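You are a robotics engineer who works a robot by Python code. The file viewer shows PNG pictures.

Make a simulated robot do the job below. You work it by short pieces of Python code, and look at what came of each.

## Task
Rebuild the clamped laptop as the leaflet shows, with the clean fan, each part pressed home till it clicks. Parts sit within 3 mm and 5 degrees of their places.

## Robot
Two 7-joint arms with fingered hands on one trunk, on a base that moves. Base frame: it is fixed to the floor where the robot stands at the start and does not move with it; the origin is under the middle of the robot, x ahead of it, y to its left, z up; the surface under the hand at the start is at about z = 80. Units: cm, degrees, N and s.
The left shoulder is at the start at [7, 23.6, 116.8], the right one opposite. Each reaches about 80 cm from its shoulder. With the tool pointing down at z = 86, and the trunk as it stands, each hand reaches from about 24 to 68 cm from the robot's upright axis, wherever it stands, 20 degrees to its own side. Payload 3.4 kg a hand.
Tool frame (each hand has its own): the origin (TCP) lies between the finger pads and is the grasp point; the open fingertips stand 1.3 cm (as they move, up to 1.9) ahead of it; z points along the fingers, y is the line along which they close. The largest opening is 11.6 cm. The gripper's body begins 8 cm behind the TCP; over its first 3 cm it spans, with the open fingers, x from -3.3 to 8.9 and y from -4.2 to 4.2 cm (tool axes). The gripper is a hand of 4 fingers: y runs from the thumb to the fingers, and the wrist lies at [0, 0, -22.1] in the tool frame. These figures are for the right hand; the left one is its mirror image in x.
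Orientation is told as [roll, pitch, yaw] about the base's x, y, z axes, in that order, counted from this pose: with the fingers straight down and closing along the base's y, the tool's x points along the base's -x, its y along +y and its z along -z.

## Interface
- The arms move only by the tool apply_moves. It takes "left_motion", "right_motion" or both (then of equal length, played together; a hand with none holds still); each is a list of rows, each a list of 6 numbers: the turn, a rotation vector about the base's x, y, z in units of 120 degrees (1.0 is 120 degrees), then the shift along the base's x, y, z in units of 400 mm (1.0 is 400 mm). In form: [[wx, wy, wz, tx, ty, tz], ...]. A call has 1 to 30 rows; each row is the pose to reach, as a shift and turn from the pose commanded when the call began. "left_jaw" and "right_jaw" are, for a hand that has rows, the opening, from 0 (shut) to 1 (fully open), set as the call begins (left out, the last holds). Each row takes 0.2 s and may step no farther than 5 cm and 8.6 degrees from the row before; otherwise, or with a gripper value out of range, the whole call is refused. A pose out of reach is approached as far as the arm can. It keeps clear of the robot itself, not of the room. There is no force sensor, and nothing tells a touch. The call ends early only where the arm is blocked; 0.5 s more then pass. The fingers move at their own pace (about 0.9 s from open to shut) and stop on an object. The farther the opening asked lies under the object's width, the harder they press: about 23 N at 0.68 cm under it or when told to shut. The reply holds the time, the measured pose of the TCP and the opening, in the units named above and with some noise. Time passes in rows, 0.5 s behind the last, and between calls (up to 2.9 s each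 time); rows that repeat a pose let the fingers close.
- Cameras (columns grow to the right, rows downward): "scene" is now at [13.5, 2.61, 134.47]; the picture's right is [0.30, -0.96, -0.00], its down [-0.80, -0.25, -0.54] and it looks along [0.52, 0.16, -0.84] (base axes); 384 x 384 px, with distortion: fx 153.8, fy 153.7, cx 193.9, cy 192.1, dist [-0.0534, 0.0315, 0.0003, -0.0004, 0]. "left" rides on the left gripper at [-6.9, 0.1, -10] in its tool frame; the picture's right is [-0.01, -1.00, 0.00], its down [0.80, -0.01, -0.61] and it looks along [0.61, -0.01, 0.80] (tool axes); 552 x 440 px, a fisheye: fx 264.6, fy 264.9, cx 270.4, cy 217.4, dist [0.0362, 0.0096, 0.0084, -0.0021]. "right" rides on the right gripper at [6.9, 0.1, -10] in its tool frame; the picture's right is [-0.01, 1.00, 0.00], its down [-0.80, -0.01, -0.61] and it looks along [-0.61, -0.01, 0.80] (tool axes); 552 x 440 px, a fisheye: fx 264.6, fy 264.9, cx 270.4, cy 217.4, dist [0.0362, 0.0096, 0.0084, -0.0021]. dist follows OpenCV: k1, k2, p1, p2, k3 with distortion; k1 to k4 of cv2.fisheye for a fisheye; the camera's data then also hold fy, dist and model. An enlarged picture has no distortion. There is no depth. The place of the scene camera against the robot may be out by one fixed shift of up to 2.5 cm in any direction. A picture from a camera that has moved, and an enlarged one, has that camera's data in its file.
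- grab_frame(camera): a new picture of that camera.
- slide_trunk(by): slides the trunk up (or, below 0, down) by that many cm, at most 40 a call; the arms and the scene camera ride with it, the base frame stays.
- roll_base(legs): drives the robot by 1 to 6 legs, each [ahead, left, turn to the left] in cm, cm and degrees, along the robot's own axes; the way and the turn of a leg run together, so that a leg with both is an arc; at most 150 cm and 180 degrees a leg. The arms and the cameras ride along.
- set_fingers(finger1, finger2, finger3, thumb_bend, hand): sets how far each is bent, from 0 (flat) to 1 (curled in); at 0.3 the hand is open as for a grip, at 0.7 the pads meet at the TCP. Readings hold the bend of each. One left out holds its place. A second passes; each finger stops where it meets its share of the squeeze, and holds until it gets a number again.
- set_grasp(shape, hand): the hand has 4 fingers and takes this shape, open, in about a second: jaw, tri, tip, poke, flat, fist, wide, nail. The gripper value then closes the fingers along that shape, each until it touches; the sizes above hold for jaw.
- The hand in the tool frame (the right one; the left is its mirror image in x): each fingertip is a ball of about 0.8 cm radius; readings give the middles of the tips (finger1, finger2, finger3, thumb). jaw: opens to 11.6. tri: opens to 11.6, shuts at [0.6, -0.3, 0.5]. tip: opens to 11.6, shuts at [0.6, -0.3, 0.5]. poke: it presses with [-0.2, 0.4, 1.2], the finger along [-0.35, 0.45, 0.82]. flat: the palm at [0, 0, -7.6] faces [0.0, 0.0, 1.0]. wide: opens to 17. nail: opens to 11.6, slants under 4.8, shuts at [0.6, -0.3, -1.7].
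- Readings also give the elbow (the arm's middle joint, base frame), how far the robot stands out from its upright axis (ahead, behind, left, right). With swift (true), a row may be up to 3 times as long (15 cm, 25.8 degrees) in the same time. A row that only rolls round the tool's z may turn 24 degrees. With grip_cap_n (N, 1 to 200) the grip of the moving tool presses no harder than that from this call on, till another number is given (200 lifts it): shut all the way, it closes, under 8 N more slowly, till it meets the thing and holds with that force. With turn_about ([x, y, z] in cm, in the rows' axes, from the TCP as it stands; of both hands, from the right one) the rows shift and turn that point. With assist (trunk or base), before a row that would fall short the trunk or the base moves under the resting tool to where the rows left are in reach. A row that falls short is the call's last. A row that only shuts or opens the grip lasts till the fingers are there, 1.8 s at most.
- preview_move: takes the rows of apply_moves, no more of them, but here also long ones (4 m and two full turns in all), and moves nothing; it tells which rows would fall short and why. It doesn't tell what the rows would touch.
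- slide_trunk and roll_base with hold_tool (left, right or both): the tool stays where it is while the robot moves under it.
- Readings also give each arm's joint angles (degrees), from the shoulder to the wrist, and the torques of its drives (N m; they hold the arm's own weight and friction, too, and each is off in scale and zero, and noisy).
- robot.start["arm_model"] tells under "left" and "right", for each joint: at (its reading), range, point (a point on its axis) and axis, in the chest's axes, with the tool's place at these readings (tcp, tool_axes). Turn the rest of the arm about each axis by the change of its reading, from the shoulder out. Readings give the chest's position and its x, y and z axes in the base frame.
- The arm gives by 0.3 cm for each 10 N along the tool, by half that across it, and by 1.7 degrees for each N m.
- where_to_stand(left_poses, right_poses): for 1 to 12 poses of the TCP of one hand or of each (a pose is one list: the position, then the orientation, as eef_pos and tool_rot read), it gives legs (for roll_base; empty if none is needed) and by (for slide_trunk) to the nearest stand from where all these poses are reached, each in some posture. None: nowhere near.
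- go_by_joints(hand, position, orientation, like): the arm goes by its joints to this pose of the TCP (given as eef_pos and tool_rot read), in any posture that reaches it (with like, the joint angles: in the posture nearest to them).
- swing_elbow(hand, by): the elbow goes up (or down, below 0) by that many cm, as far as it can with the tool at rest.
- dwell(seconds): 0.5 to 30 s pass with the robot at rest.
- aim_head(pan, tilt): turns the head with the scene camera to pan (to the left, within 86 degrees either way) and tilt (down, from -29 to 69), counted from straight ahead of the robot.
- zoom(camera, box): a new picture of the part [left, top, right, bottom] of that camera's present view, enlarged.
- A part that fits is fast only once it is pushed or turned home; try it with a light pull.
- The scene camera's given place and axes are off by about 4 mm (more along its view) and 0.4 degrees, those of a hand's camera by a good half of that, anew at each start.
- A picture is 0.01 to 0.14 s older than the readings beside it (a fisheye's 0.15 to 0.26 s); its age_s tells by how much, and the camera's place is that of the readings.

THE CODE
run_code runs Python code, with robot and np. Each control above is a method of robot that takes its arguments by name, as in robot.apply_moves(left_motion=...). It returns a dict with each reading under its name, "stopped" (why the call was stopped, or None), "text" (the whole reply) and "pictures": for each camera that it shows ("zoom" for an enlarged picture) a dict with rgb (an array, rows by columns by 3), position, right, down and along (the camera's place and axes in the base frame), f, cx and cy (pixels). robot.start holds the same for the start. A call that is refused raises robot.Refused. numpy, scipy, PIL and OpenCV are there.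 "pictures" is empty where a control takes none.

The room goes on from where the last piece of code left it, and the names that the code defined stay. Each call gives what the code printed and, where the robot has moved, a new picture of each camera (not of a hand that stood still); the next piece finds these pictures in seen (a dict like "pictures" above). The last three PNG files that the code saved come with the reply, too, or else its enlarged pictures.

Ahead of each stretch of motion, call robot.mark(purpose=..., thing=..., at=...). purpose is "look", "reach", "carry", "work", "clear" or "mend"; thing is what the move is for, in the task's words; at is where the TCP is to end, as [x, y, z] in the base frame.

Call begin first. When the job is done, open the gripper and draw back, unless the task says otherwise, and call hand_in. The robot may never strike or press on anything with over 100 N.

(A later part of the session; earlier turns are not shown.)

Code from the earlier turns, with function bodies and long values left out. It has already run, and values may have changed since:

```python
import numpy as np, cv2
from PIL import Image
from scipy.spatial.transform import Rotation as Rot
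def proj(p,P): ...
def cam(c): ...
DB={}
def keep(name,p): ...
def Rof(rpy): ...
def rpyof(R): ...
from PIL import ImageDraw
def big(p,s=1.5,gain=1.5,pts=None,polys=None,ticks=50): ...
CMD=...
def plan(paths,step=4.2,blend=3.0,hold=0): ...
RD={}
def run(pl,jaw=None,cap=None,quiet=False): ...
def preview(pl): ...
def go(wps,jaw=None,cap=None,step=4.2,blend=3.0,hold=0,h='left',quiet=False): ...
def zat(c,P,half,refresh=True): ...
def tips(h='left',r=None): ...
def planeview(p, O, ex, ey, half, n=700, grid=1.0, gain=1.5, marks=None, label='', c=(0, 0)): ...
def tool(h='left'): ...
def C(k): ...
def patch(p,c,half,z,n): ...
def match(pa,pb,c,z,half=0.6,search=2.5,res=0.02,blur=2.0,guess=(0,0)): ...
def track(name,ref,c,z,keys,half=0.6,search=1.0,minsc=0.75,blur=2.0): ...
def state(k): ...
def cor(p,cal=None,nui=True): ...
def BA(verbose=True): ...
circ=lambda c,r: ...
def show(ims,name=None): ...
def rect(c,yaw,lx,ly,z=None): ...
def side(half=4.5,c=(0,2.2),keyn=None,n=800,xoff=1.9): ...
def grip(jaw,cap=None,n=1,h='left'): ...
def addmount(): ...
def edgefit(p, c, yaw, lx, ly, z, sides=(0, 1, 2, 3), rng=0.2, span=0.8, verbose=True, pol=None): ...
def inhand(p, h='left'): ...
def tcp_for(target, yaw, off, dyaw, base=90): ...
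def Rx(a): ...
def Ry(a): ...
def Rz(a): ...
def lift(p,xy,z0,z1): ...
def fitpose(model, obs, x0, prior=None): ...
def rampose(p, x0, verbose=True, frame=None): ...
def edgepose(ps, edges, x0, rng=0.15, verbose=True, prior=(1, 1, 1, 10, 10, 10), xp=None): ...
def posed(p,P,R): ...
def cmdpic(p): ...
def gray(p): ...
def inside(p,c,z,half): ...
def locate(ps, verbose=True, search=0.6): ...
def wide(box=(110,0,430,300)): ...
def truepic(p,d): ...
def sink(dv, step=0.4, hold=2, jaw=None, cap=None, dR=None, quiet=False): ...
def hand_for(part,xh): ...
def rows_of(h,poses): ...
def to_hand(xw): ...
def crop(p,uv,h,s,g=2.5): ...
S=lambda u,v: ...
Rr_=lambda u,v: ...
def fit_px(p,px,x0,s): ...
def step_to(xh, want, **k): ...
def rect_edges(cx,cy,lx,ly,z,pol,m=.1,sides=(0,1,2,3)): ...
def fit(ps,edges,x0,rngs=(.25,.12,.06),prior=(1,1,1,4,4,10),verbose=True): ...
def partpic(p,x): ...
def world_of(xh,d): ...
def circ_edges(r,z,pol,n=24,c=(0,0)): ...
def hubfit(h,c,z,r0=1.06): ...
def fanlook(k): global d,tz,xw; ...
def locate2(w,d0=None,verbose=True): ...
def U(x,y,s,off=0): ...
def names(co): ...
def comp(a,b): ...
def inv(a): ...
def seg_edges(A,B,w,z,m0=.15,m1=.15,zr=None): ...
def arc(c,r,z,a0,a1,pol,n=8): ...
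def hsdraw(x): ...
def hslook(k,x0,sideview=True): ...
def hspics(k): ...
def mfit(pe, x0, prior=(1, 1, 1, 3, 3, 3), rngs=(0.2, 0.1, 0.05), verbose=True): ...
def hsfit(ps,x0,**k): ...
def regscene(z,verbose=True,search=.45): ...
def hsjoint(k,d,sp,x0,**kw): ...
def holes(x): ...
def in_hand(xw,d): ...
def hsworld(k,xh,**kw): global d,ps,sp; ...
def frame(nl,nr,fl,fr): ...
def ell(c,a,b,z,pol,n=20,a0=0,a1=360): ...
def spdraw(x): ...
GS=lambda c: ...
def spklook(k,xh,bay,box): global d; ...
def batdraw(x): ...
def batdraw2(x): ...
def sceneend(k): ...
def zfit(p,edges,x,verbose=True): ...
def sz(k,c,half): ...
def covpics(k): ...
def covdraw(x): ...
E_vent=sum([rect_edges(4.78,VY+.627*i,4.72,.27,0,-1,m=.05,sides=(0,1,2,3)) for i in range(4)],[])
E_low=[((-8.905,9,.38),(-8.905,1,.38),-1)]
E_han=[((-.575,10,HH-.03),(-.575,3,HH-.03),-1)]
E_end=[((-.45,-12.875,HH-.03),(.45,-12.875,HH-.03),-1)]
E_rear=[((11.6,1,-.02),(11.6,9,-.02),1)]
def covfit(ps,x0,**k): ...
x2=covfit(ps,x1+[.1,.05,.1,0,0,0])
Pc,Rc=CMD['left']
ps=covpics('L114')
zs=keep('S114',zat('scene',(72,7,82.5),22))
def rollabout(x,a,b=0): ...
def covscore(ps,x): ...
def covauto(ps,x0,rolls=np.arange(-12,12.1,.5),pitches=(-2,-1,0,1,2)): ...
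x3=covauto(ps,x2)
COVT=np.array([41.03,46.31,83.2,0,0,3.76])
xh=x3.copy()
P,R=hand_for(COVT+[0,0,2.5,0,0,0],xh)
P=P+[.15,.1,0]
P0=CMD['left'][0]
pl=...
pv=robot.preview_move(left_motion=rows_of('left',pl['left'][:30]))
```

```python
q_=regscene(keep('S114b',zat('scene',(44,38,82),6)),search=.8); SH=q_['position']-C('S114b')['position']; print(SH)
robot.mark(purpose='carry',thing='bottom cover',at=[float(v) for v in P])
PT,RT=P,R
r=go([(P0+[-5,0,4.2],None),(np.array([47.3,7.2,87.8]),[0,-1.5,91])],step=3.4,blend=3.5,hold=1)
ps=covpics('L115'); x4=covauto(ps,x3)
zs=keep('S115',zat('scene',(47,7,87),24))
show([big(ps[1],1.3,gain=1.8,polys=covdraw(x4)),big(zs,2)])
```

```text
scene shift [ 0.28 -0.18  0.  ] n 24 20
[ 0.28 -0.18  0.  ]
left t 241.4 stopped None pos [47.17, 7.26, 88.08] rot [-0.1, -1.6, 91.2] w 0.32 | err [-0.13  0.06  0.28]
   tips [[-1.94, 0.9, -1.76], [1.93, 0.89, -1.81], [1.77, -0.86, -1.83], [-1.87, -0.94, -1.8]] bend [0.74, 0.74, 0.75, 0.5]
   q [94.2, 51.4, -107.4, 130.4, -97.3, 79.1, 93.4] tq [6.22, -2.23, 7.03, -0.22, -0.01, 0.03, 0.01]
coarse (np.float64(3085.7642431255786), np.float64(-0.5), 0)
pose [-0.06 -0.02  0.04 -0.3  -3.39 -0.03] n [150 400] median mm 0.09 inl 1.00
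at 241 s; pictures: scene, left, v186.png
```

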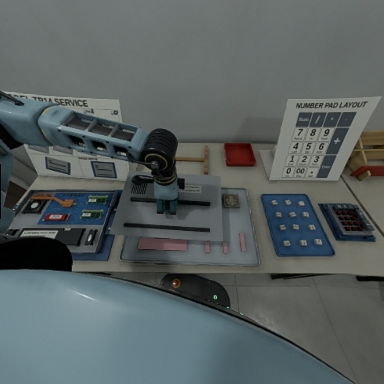

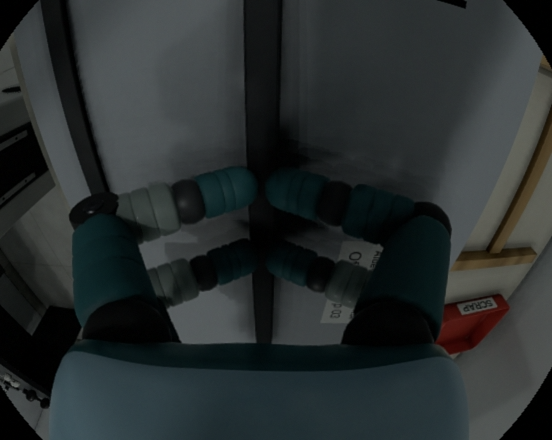

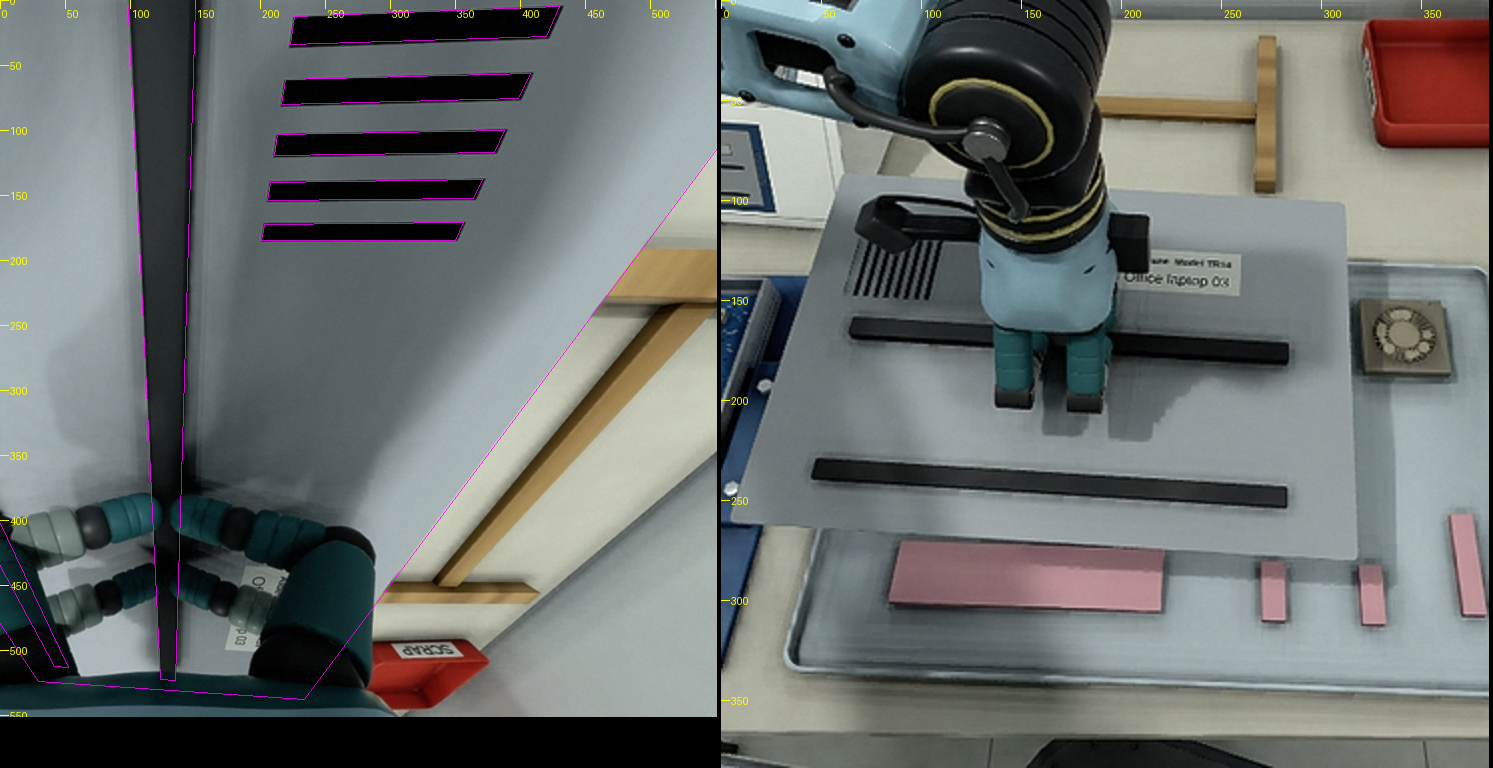

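```python
xh=rollabout(x4,-.6)
P,R=hand_for(COVT+[0,0,2.0,0,0,0],xh); P=P+[.15,.05,0]; print(P,rpyof(R))
pl=plan({'left':[(np.array([46.3,25,87.3]),R),(P+[1.2,-3,1.3],R),(P,R)]},step=3.4,blend=3.5,hold=3)
pv=robot.preview_move(left_motion=rows_of('left',pl['left'][:30])); print(pv['text'])
robot.mark(purpose='carry',thing='bottom cover',at=[float(v) for v in P])
if 'every row is in reach' in pv['text']:
    r=run(pl)
    ps=covpics('L116'); x5=covauto(ps,x4)
    cam('scene'); sf=sz('S116f',(31,31,84),7); sr=sz('S116r',(52,32,84),7); sa=sz('S116a',(41,44,84),22)
    dd=np.r_[tool()[0]-CMD['left'][0],0]; xw=world_of(x5,dd); print('cover by readings',xw)
    RIM=[rect(COVT[:2],3.76,23.1,33.5,83.0)]
    show([big(sf,2.1,polys=covdraw(xw)+RIM),big(sr,2.1,polys=covdraw(xw)+RIM)]); show([big(sa,2.1,polys=covdraw(xw)+RIM),big(ps[1],1.3,gain=1.8,polys=covdraw(x5))])
```

```text
[41.23 46.38 85.15] [ 3.99 -0.3  93.79]
every row is in reach
left fingertips at the last pose, as now bent (base frame): [[40.2, 48.2, 87.1], [40.5, 44.4, 87.2], [42.3, 44.5, 87.1], [42.0, 48.3, 87.1]]
left t 245.8 stopped None pos [41.14, 46.41, 85.34] rot [4.1, -0.6, 93.8] w 0.36 | err [-0.09  0.03  0.19]
   tips [[-1.89, 0.97, -1.83], [1.93, 0.89, -1.81], [1.77, -0.86, -1.83], [-1.87, -0.94, -1.8]] bend [0.75, 0.75, 0.74, 0.5]
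   q [94.2, 128.3, -109.7, 121.3, -100.7, 81.4, 11.3] tq [-0.48, -2.76, 7.34, 0.67, -0.11, 0.09, 0.05]
coarse (np.float64(4398.681283602116), np.float64(3.5), 0)
pose [-0.07 -0.02  0.07  0.06  0.81 -0.23] n [150 384] median mm 0.06 inl 1.00
cover by readings [41.07 46.39 85.41  0.35  4.8   3.58]
at 246 s; pictures: scene, left, v187.png, v188.png
```

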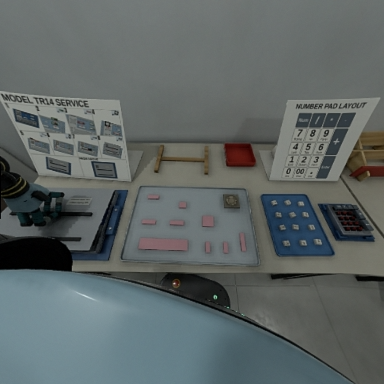

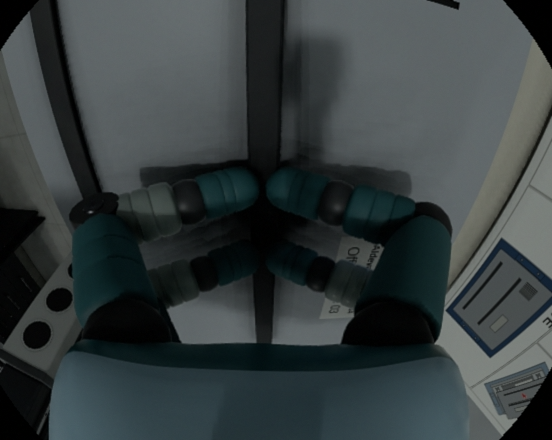

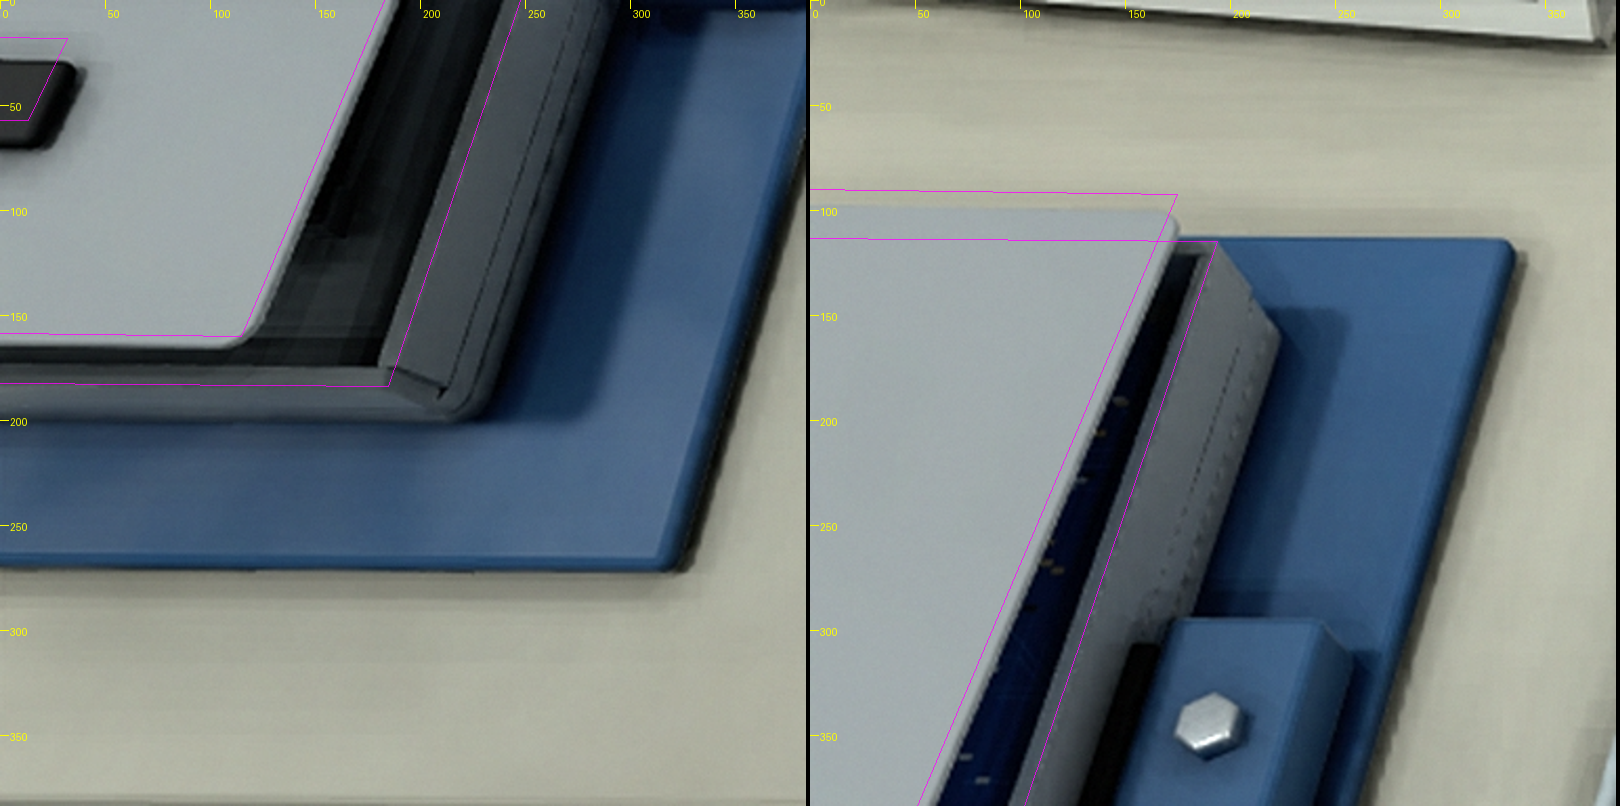

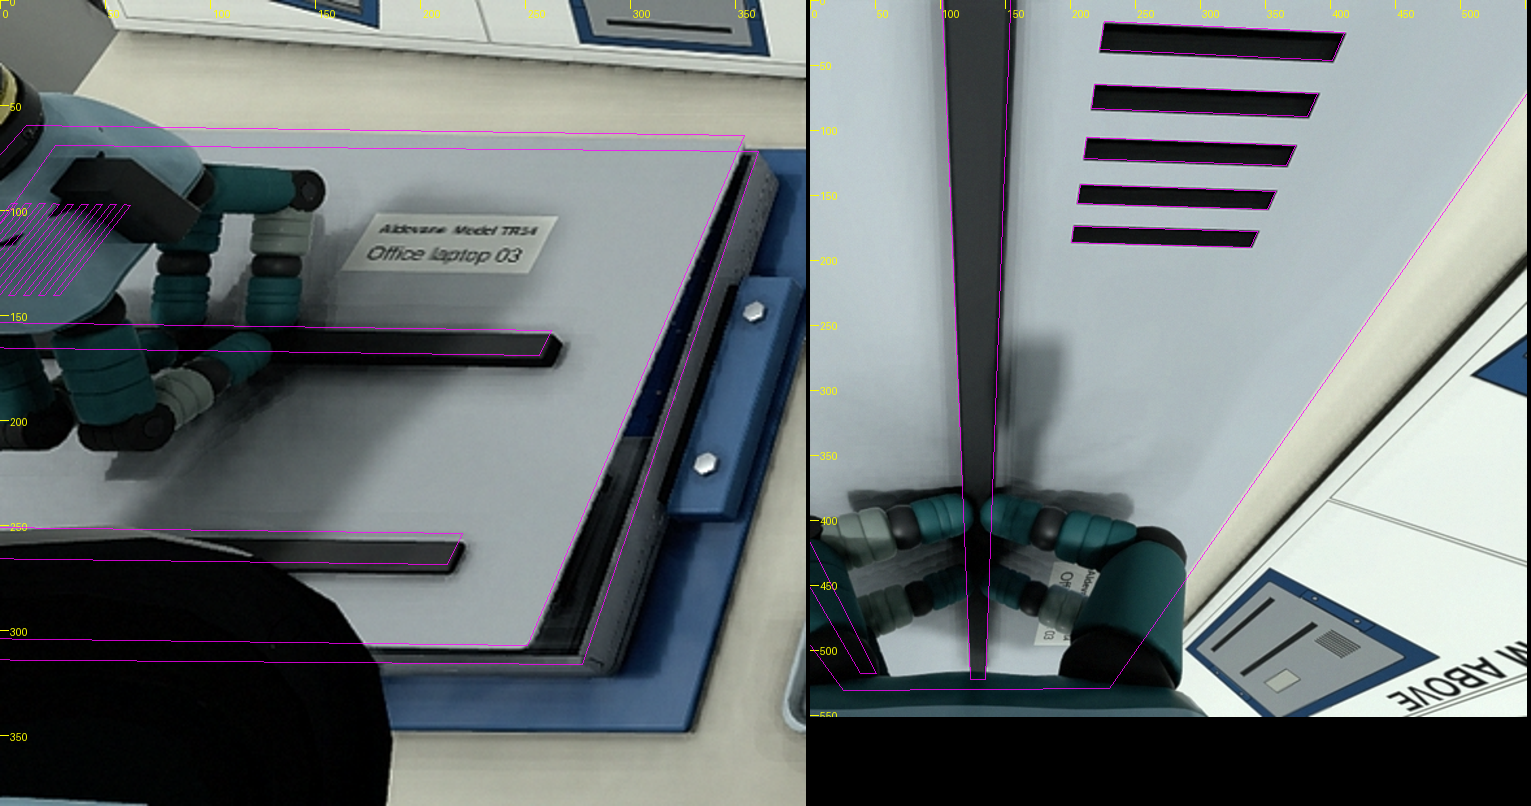

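```python
p=cam('scene'); l=cam('left')
d0=np.zeros(4)
def cov_world(xh):
    P,R=tool(); Rw=R@Rof([0,0,90]).T
    return np.r_[P+Rw@np.array(xh[:3]),Rot.from_matrix(Rw@Rot.from_euler('xyz',xh[3:],degrees=True).as_matrix()).as_euler('xyz',degrees=True)]
xc=cov_world(x5); print(xc)
qf=sz('S117f',(31,31,84),4); qr=sz('S117r',(52,32,84),4); qa=sz('S117a',(41,44,84),20)
print(type(RIM),len(RIM))
show([big(qf,1.5,1.5,polys=[covdraw(xc)[0]]+list(RIM)),big(qr,1.5,1.5,polys=[covdraw(xc)[0]]+list(RIM))])
show([big(qa,1.6,1.3),big(l,1.6,1.3)])
```

```text
[41.07 46.39 85.41  0.65  4.91  3.62]
<class 'list'> 1
at 246 s; pictures: v189.png, v190.png
```

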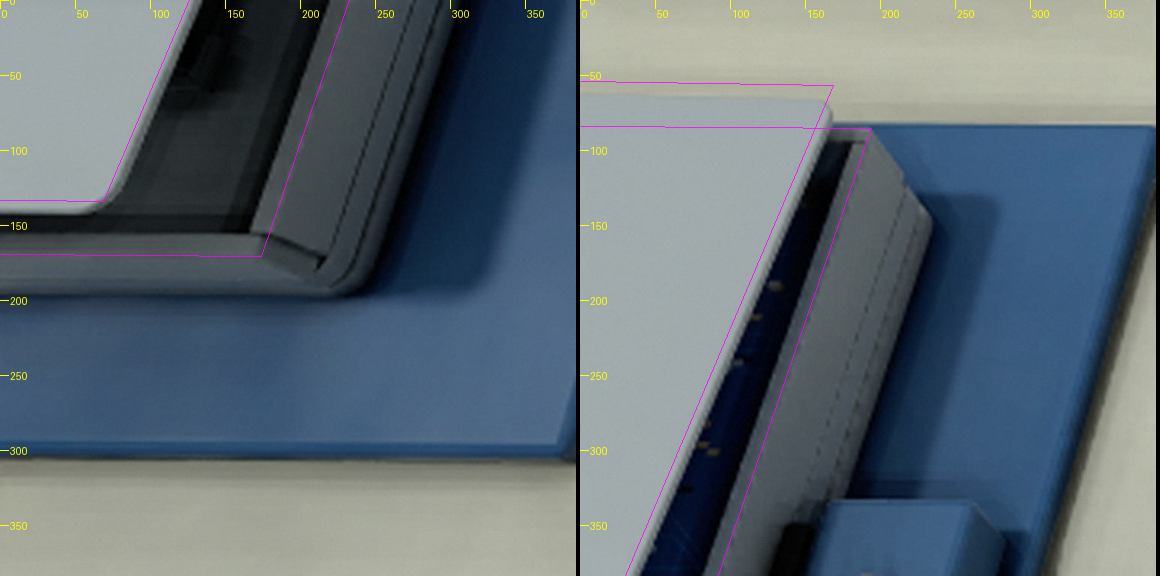

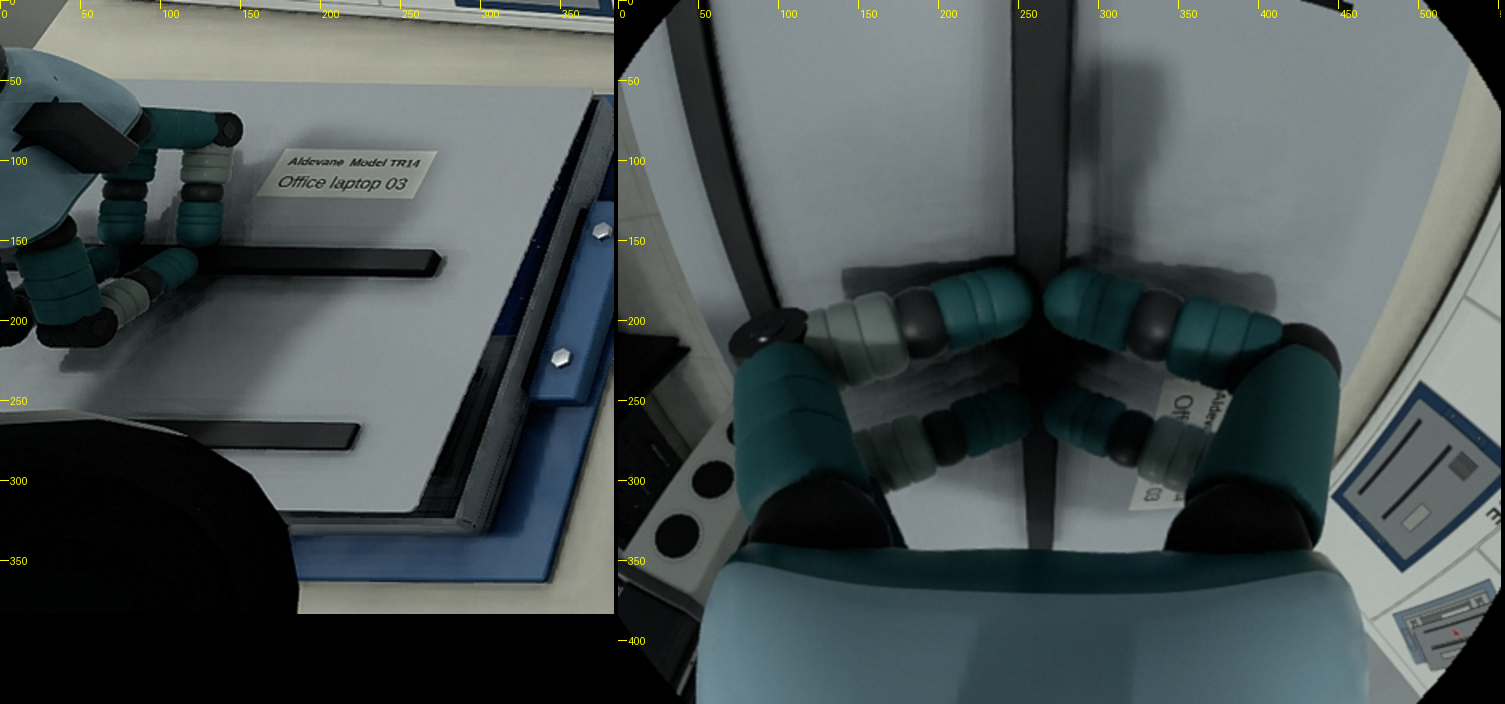

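```python
print(RD['left_tool_rot'],RD['left_eef_pos'])
robot.mark(purpose='carry',thing='bottom cover',at=[41.3,46.33,83.1])
r=go([((41.30,46.33,83.85),[-0.3,0.1,93.92])],step=0.5,hold=3)
ps=covpics('L118'); x6=covauto(ps,x5)
xc=cov_world(x6); print('cover',xc)
p=cam('scene')
qf=sz('S118f',(31,31,84),4); qr=sz('S118r',(52,32,84),4)
show([big(qf,1.8,1.5,polys=[covdraw(xc)[0]]+list(RIM)),big(qr,1.8,1.5,polys=[covdraw(xc)[0]]+list(RIM))])
```

```text
[4.1, -0.6, 93.8] [41.14, 46.41, 85.34]
left t 247.9 stopped None pos [41.22, 46.23, 84.18] rot [-0.2, -0.2, 94.1] w 0.33 | err [-0.08 -0.1   0.33]
   tips [[-1.89, 0.97, -1.83], [1.93, 0.89, -1.81], [1.77, -0.86, -1.83], [-1.87, -0.94, -1.8]] bend [0.75, 0.75, 0.74, 0.5]
   q [94.0, 131.1, -112.1, 122.7, -103.0, 75.5, 10.8] tq [-0.99, -1.78, 7.01, 0.54, -0.12, -0.02, -0.03]
coarse (np.float64(4567.5849496245355), np.float64(1.5), 0)
pose [-0.08 -0.02  0.07 -0.28  1.84 -0.18] n [150 384] median mm 0.06 inl 1.00
cover [41.14 46.2  84.25 -0.08  1.64  3.92]
at 248 s; pictures: scene, left, v191.png
```

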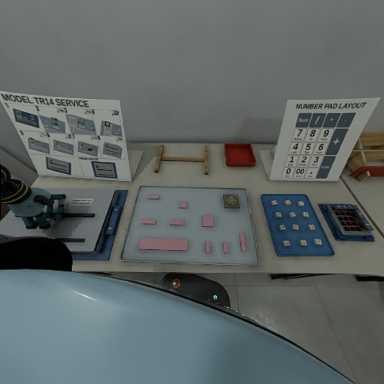

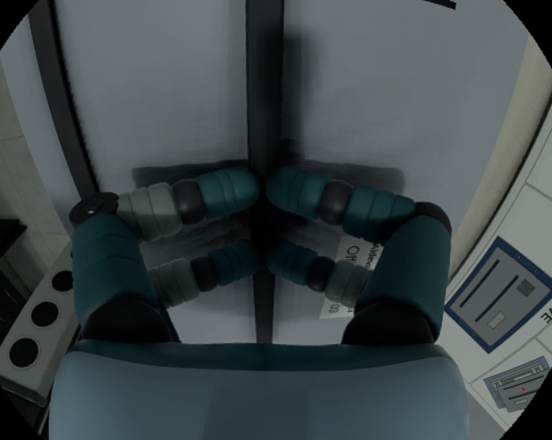

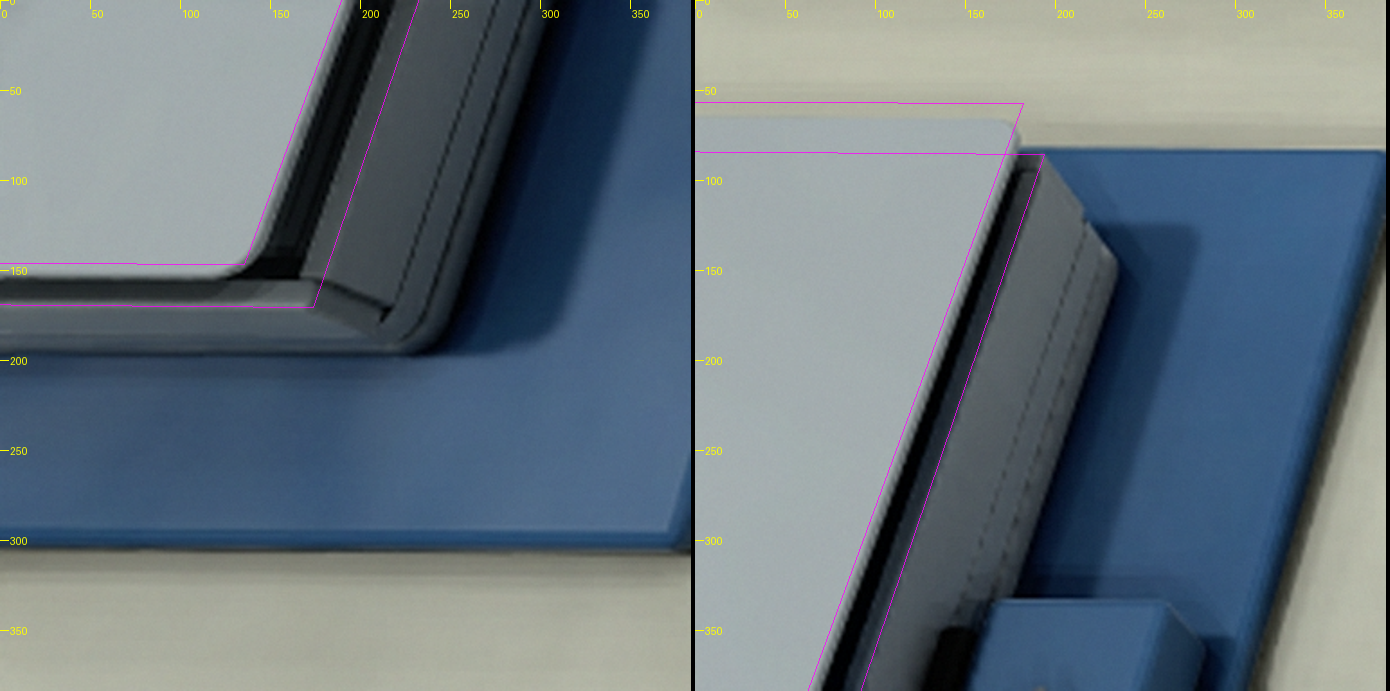

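```python
r=go([((41.30,46.42,83.0),[-0.5,0.1,93.8])],step=0.3,hold=3)
ps=covpics('L119'); x7=covauto(ps,x6)
xc=cov_world(x7); print('cover',xc)
p=cam('scene')
qf=sz('S119f',(31,31,84),4); qr=sz('S119r',(52,32,84),4)
show([big(qf,1.8,1.5,polys=list(RIM)),big(qr,1.8,1.5,polys=list(RIM))])
```

```text
left t 249.4 stopped None pos [41.26, 46.29, 83.33] rot [-0.2, -0.3, 94.0] w 0.32 | err [-0.04 -0.13  0.33]
   tips [[-1.89, 0.97, -1.83], [1.93, 0.89, -1.81], [1.77, -0.86, -1.83], [-1.87, -0.94, -1.8]] bend [0.75, 0.75, 0.74, 0.5]
   q [93.9, 130.3, -113.6, 121.8, -103.6, 73.8, 10.8] tq [-0.82, -1.53, 6.66, -0.34, -0.25, 0.02, 0.02]
coarse (np.float64(5173.356682684419), np.float64(-1.5), 0)
pose [-0.07 -0.03  0.06 -0.39  0.26 -0.17] n [150 384] median mm 0.06 inl 1.00
cover [41.19 46.26 83.39 -0.09  0.06  3.83]
at 249 s; pictures: scene, left, v192.png
```

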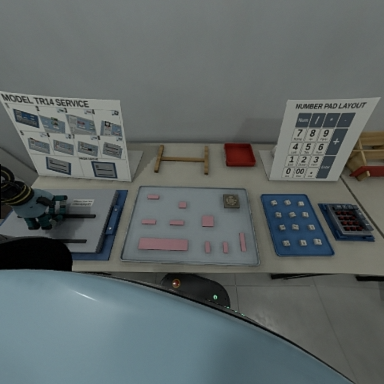

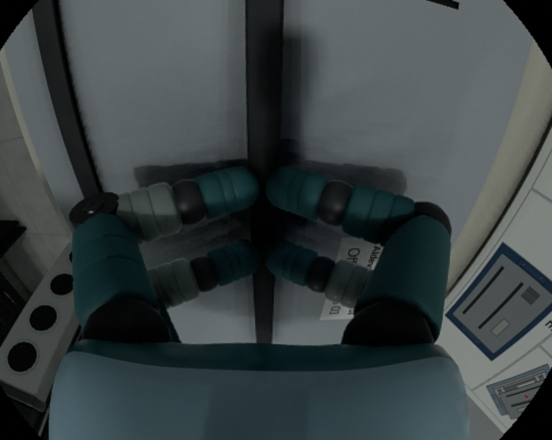

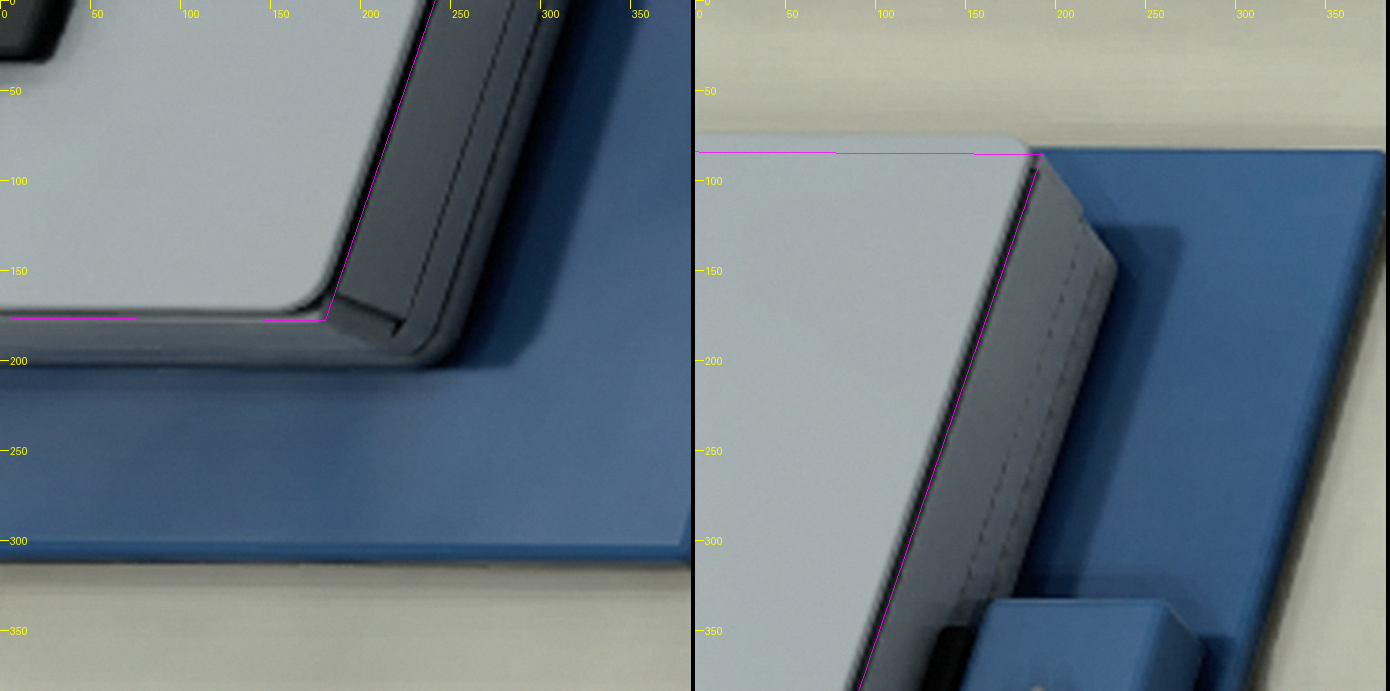

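```python
robot.mark(purpose='work',thing='bottom cover',at=[41.25,46.3,83.1])
r=go([((41.27,46.41,82.1),None)],step=0.25,hold=3)
ps=covpics('L120'); x8=covauto(ps,x7)
xc=cov_world(x8); print('cover',xc)
p=cam('scene')
qf=sz('S120f',(31,31,84),4); qr=sz('S120r',(52,32,84),4)
show([big(qf,1.8,1.5,polys=list(RIM)),big(qr,1.8,1.5,polys=list(RIM))])
```

```text
left t 251.3 stopped None pos [41.09, 46.26, 83.18] rot [-0.4, -0.5, 94.0] w 0.53 | err [-0.18 -0.15  1.08]
   tips [[-1.89, 0.93, -1.87], [2.0, 0.94, -1.94], [1.93, -1.0, -1.92], [-1.88, -1.02, -1.91]] bend [0.75, 0.75, 0.74, 0.49]
   q [93.6, 130.0, -114.1, 121.4, -103.8, 73.0, 10.8] tq [-2.51, -0.91, -0.73, -0.62, 0.08, 0.17, 0.06]
coarse (np.float64(4191.146403524873), np.float64(1.0), 1)
pose [-0.05 -0.03  0.17 -0.6   0.39 -0.11] n [150 384] median mm 0.06 inl 1.00
cover [41.04 46.23 83.35 -0.1  -0.01  3.89]
at 251 s; pictures: scene, v193.png
```

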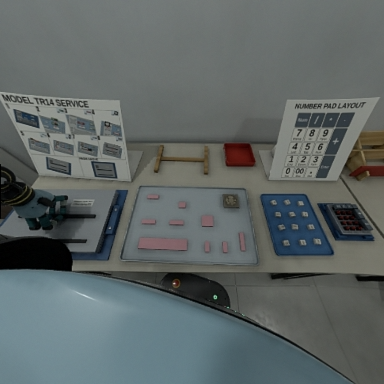

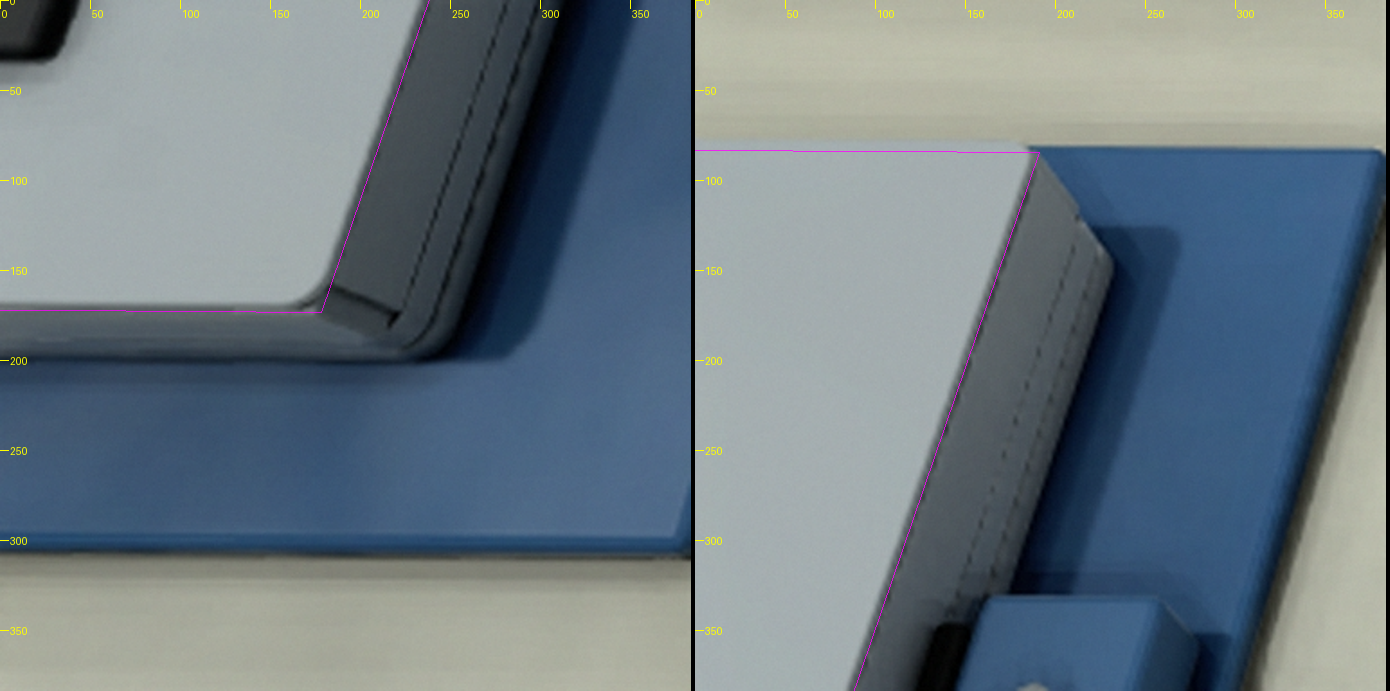

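```python
z1=robot.zoom(camera='scene',box=[30,135,130,185])['pictures']['zoom']
z2=robot.zoom(camera='scene',box=[0,85,135,185])['pictures']['zoom']
z3=robot.zoom(camera='left',box=[430,220,552,430])['pictures']['zoom']
show([big(z1,2,1.3,ticks=0),big(z2,2,1.3,ticks=0)])
show([big(z3,2,1.5,ticks=0)])
```

```text
at 251 s; pictures: v194.png, v195.png
```

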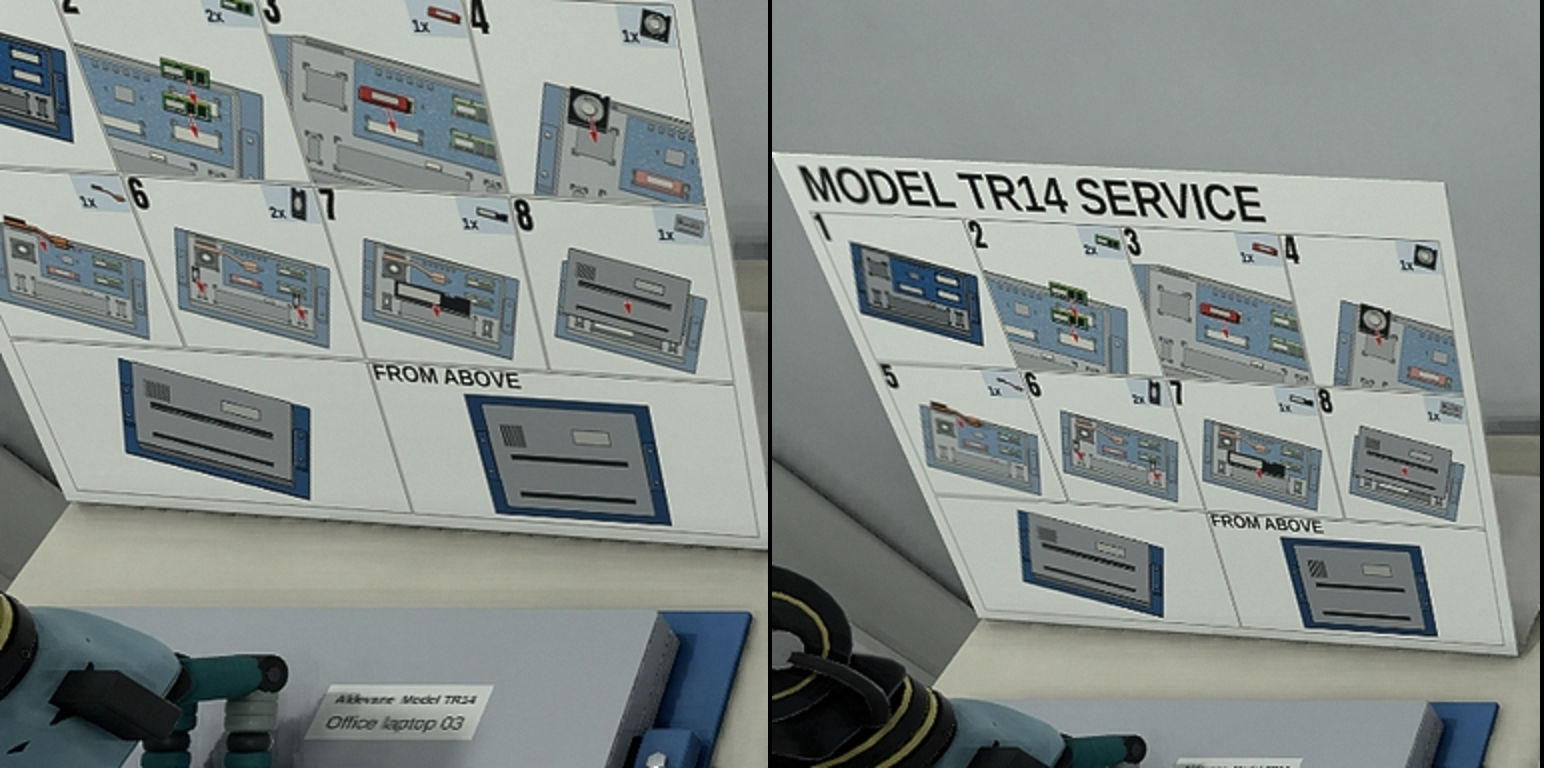

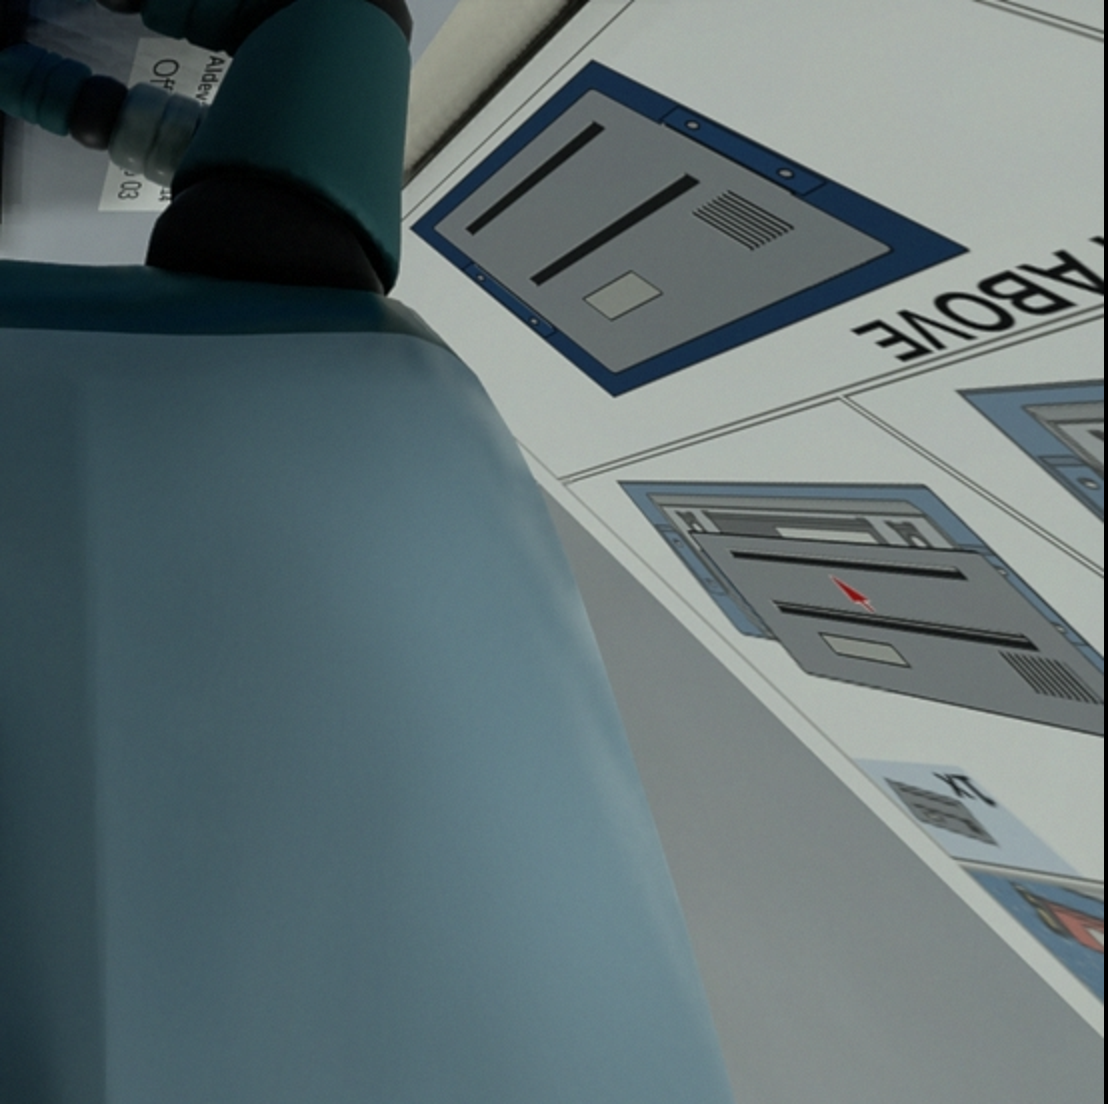

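```python
def qS(k):
    q=dict(cor(DB[k])); q['position']=q['position']+SH; return q
Rl=Rz(3.76); C0=np.array([41.03,46.31,0])
def prof(q,A,B,n,z,ds):
    A=np.array(A,float);B=np.array(B,float);n=np.array(n,float)
    Q=A+np.linspace(0,1,60)[:,None]*(B-A)
    W=(Q[:,None,:]+ds[None,:,None]*n).reshape(-1,2)
    W=np.c_[W,np.full(len(W),z)]@Rl.T+C0
    uv=proj(q,W).reshape(60,len(ds),2).astype(np.float32)
    V=cv2.remap(q['rgb'].astype(np.float32),uv[...,0],uv[...,1],cv2.INTER_CUBIC)
    return V.mean(0)
ds=np.arange(-1.0,2.0,.005)
import matplotlib
```

```text
Traceback (most recent call last):
  File "code208", line 13, in <module>
    import matplotlib
ModuleNotFoundError: No module named 'matplotlib'
at 251 s; pictures: none, as the robot has not moved
```

```python
def qS(k):
    q=dict(cor(DB[k])); q['position']=q['position']+SH; return q
Rl=Rz(3.76); C0=np.array([41.03,46.31,0])
def prof(q,A,B,n,z,ds):
    A=np.array(A,float);B=np.array(B,float);n=np.array(n,float)
    Q=A+np.linspace(0,1,60)[:,None]*(B-A)
    W=(Q[:,None,:]+ds[None,:,None]*n).reshape(-1,2)
    W=np.c_[W,np.full(len(W),z)]@Rl.T+C0
    uv=proj(q,W).reshape(60,len(ds),2).astype(np.float32)
    V=cv2.remap(q['rgb'].astype(np.float32),uv[...,0],uv[...,1],cv2.INTER_CUBIC)
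    return V.mean(0)
ds=np.arange(-0.8,1.6,.004)
EDG={'front':('f',(-11.55,-15.5),(-11.55,-13),(-1,0)),'rightF':('f',(-10.5,-16.75),(-8,-16.75),(0,-1)),'rightR':('r',(6,-16.75),(10.5,-16.75),(0,-1)),'rear':('r',(11.55,-15.5),(11.55,-12),(1,0))}
def plotprof(keys):
    ims=[]
    for nm,(s,A,B,n) in EDG.items():
        im=Image.new('RGB',(len(ds),330),'white'); dr=ImageDraw.Draw(im)
        for g in np.arange(-0.8,1.6,.1):
            u=(g-ds[0])/.004; dr.line([(u,0),(u,330)],fill=(220,220,220)); dr.text((u,318),f'{g:.1f}',fill='black')
        for k,c in zip(keys,['red','blue','green','black']):
            v=prof(qS(k+s),A,B,n,83.2,ds).mean(1)
            dr.line([(i,320-v[i]*2.2) for i in range(len(ds))],fill=c)
            gd=np.gradient(cv2.GaussianBlur(v[None].astype(np.float32),(0,0),4)[0]); a=np.abs(gd)
            pk=[i for i in range(1,len(ds)-1) if a[i]>a[i-1] and a[i]>=a[i+1] and a[i]>.25]
            print(nm,k,[(round(float(ds[i]),3),round(float(gd[i]),2)) for i in pk])
        dr.text((5,5),nm,fill='black'); ims.append(np.array(im))
    show([np.vstack(ims[:2]),np.vstack(ims[2:])])
plotprof(['S118','S119','S120'])
```

```text
front S118 [(-0.252, -3.36), (-0.008, 1.93), (0.064, -0.86), (0.316, -0.54), (0.476, -0.81), (0.552, 0.72), (0.744, 0.27)]
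front S119 [(-0.064, -2.74), (0.016, 1.35), (0.076, -0.78), (0.344, -0.53), (0.472, -1.02), (0.54, 0.86), (0.752, 0.31)]
front S120 [(-0.032, -2.18), (0.308, -0.41), (0.432, -0.55), (0.488, -0.77), (0.564, 0.75), (0.768, 0.3)]
rightF S118 [(-0.7, -1.71), (-0.596, -2.67), (-0.504, -0.4), (-0.44, 0.33), (-0.304, -0.38), (-0.144, 2.02), (0.112, 0.42), (0.94, -1.21), (1.0, 1.04), (1.284, -1.49), (1.352, 1.04), (1.452, -0.41), (1.572, -0.83)]
rightF S119 [(-0.072, -2.18), (0.024, -3.26), (0.136, 2.72), (0.952, -1.26), (1.008, 1.09), (1.296, -1.53), (1.36, 1.1), (1.464, -0.44), (1.572, -0.72)]
rightF S120 [(0.032, -2.21), (0.168, 0.41), (0.952, -1.17), (1.008, 1.04), (1.3, -1.44), (1.364, 1.05), (1.464, -0.42), (1.572, -0.63)]
rightR S118 [(-0.4, -1.5), (-0.308, -3.34), (-0.112, 1.41), (0.152, 1.33), (0.964, -0.64), (1.032, 0.51), (1.308, -0.57), (1.484, -0.34), (1.576, -0.52)]
rightR S119 [(-0.088, -1.86), (0.004, -3.18), (0.156, 2.06), (0.972, -0.37), (1.036, 0.29), (1.32, -0.61), (1.504, -0.32), (1.58, -0.3)]
rightR S120 [(0.024, -2.0), (0.088, -1.48), (0.176, 1.17), (0.976, -0.43), (1.04, 0.35), (1.32, -0.57), (1.5, -0.35)]
rear S118 []
rear S119 [(0.152, -0.32), (0.24, 0.38)]
rear S120 []
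at 251 s; pictures: v196.png
```

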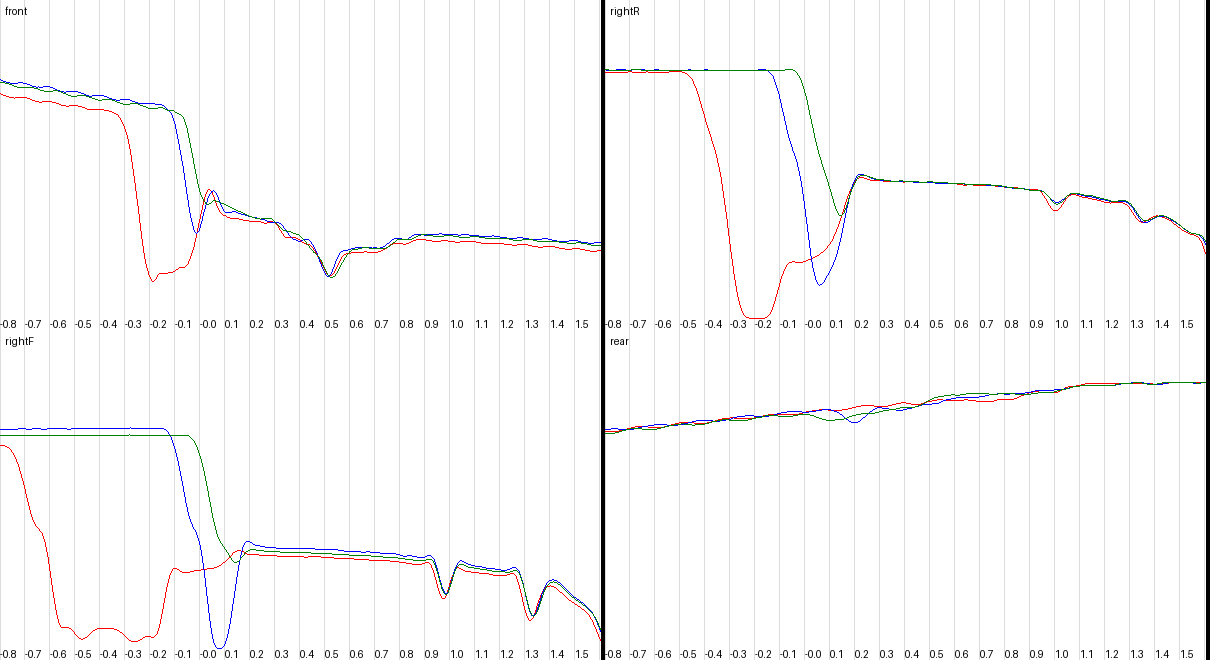

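```python
robot.mark(purpose='work',thing='bottom cover',at=[41.2,46.3,83.4])
r=go([((41.22,46.36,83.55),None)],step=0.35,hold=3)
ps=covpics('L121'); x9=covauto(ps,x8)
xc=cov_world(x9); print('cover',xc)
p=cam('scene')
qf=sz('S121f',(31,31,84),4); qr=sz('S121r',(52,32,84),4)
show([big(qf,1.8,1.5),big(qr,1.8,1.5)])
plotprof(['S119','S120','S121'])
```

```text
left t 253.8 stopped None pos [41.1, 46.31, 83.8] rot [-0.5, -0.1, 94.0] w 0.01 | err [-0.12 -0.05  0.25]
   tips [[-1.88, 0.43, -1.99], [1.91, 0.52, -2.08], [1.91, -0.59, -2.01], [-1.91, -0.57, -1.93]] bend [0.77, 0.77, 0.77, 0.54]
   q [94.2, 131.5, -112.9, 122.6, -103.6, 74.6, 10.4] tq [-0.89, -2.67, 6.25, 0.29, -0.11, 0.04, 0.04]
coarse (np.float64(2948.1083618998528), np.float64(5.0), -2)
pose [ 0.04 -0.15 -0.44 -0.43  0.65 -0.13] n [150 384] median mm 0.06 inl 1.00
cover [41.16 46.17 83.36 -0.32  0.15  3.87]
front S119 [(-0.064, -2.74), (0.016, 1.35), (0.076, -0.78), (0.344, -0.53), (0.472, -1.02), (0.54, 0.86), (0.752, 0.31)]
front S120 [(-0.032, -2.18), (0.308, -0.41), (0.432, -0.55), (0.488, -0.77), (0.564, 0.75), (0.768, 0.3)]
front S121 [(-0.032, -2.26), (0.072, -0.53), (0.32, -0.52), (0.484, -0.86), (0.548, 0.89)]
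rightF S119 [(-0.072, -2.18), (0.024, -3.26), (0.136, 2.72), (0.952, -1.26), (1.008, 1.09), (1.296, -1.53), (1.36, 1.1), (1.464, -0.44), (1.572, -0.72)]
rightF S120 [(0.032, -2.21), (0.168, 0.41), (0.952, -1.17), (1.008, 1.04), (1.3, -1.44), (1.364, 1.05), (1.464, -0.42), (1.572, -0.63)]
rightF S121 [(0.032, -2.21), (0.168, 0.47), (0.944, -1.33), (1.004, 1.15), (1.292, -1.52), (1.356, 1.06), (1.456, -0.42), (1.572, -0.8)]
rightR S119 [(-0.088, -1.86), (0.004, -3.18), (0.156, 2.06), (0.972, -0.37), (1.036, 0.29), (1.32, -0.61), (1.504, -0.32), (1.58, -0.3)]
rightR S120 [(0.024, -2.0), (0.088, -1.48), (0.176, 1.17), (0.976, -0.43), (1.04, 0.35), (1.32, -0.57), (1.5, -0.35)]
rightR S121 [(0.024, -2.01), (0.088, -1.49), (0.176, 1.15), (0.968, -0.42), (1.032, 0.35), (1.312, -0.62), (1.496, -0.3), (1.58, -0.37)]
rear S119 [(0.152, -0.32), (0.24, 0.38)]
rear S120 []
rear S121 []
at 254 s; pictures: scene, left, v197.png, v198.png
```

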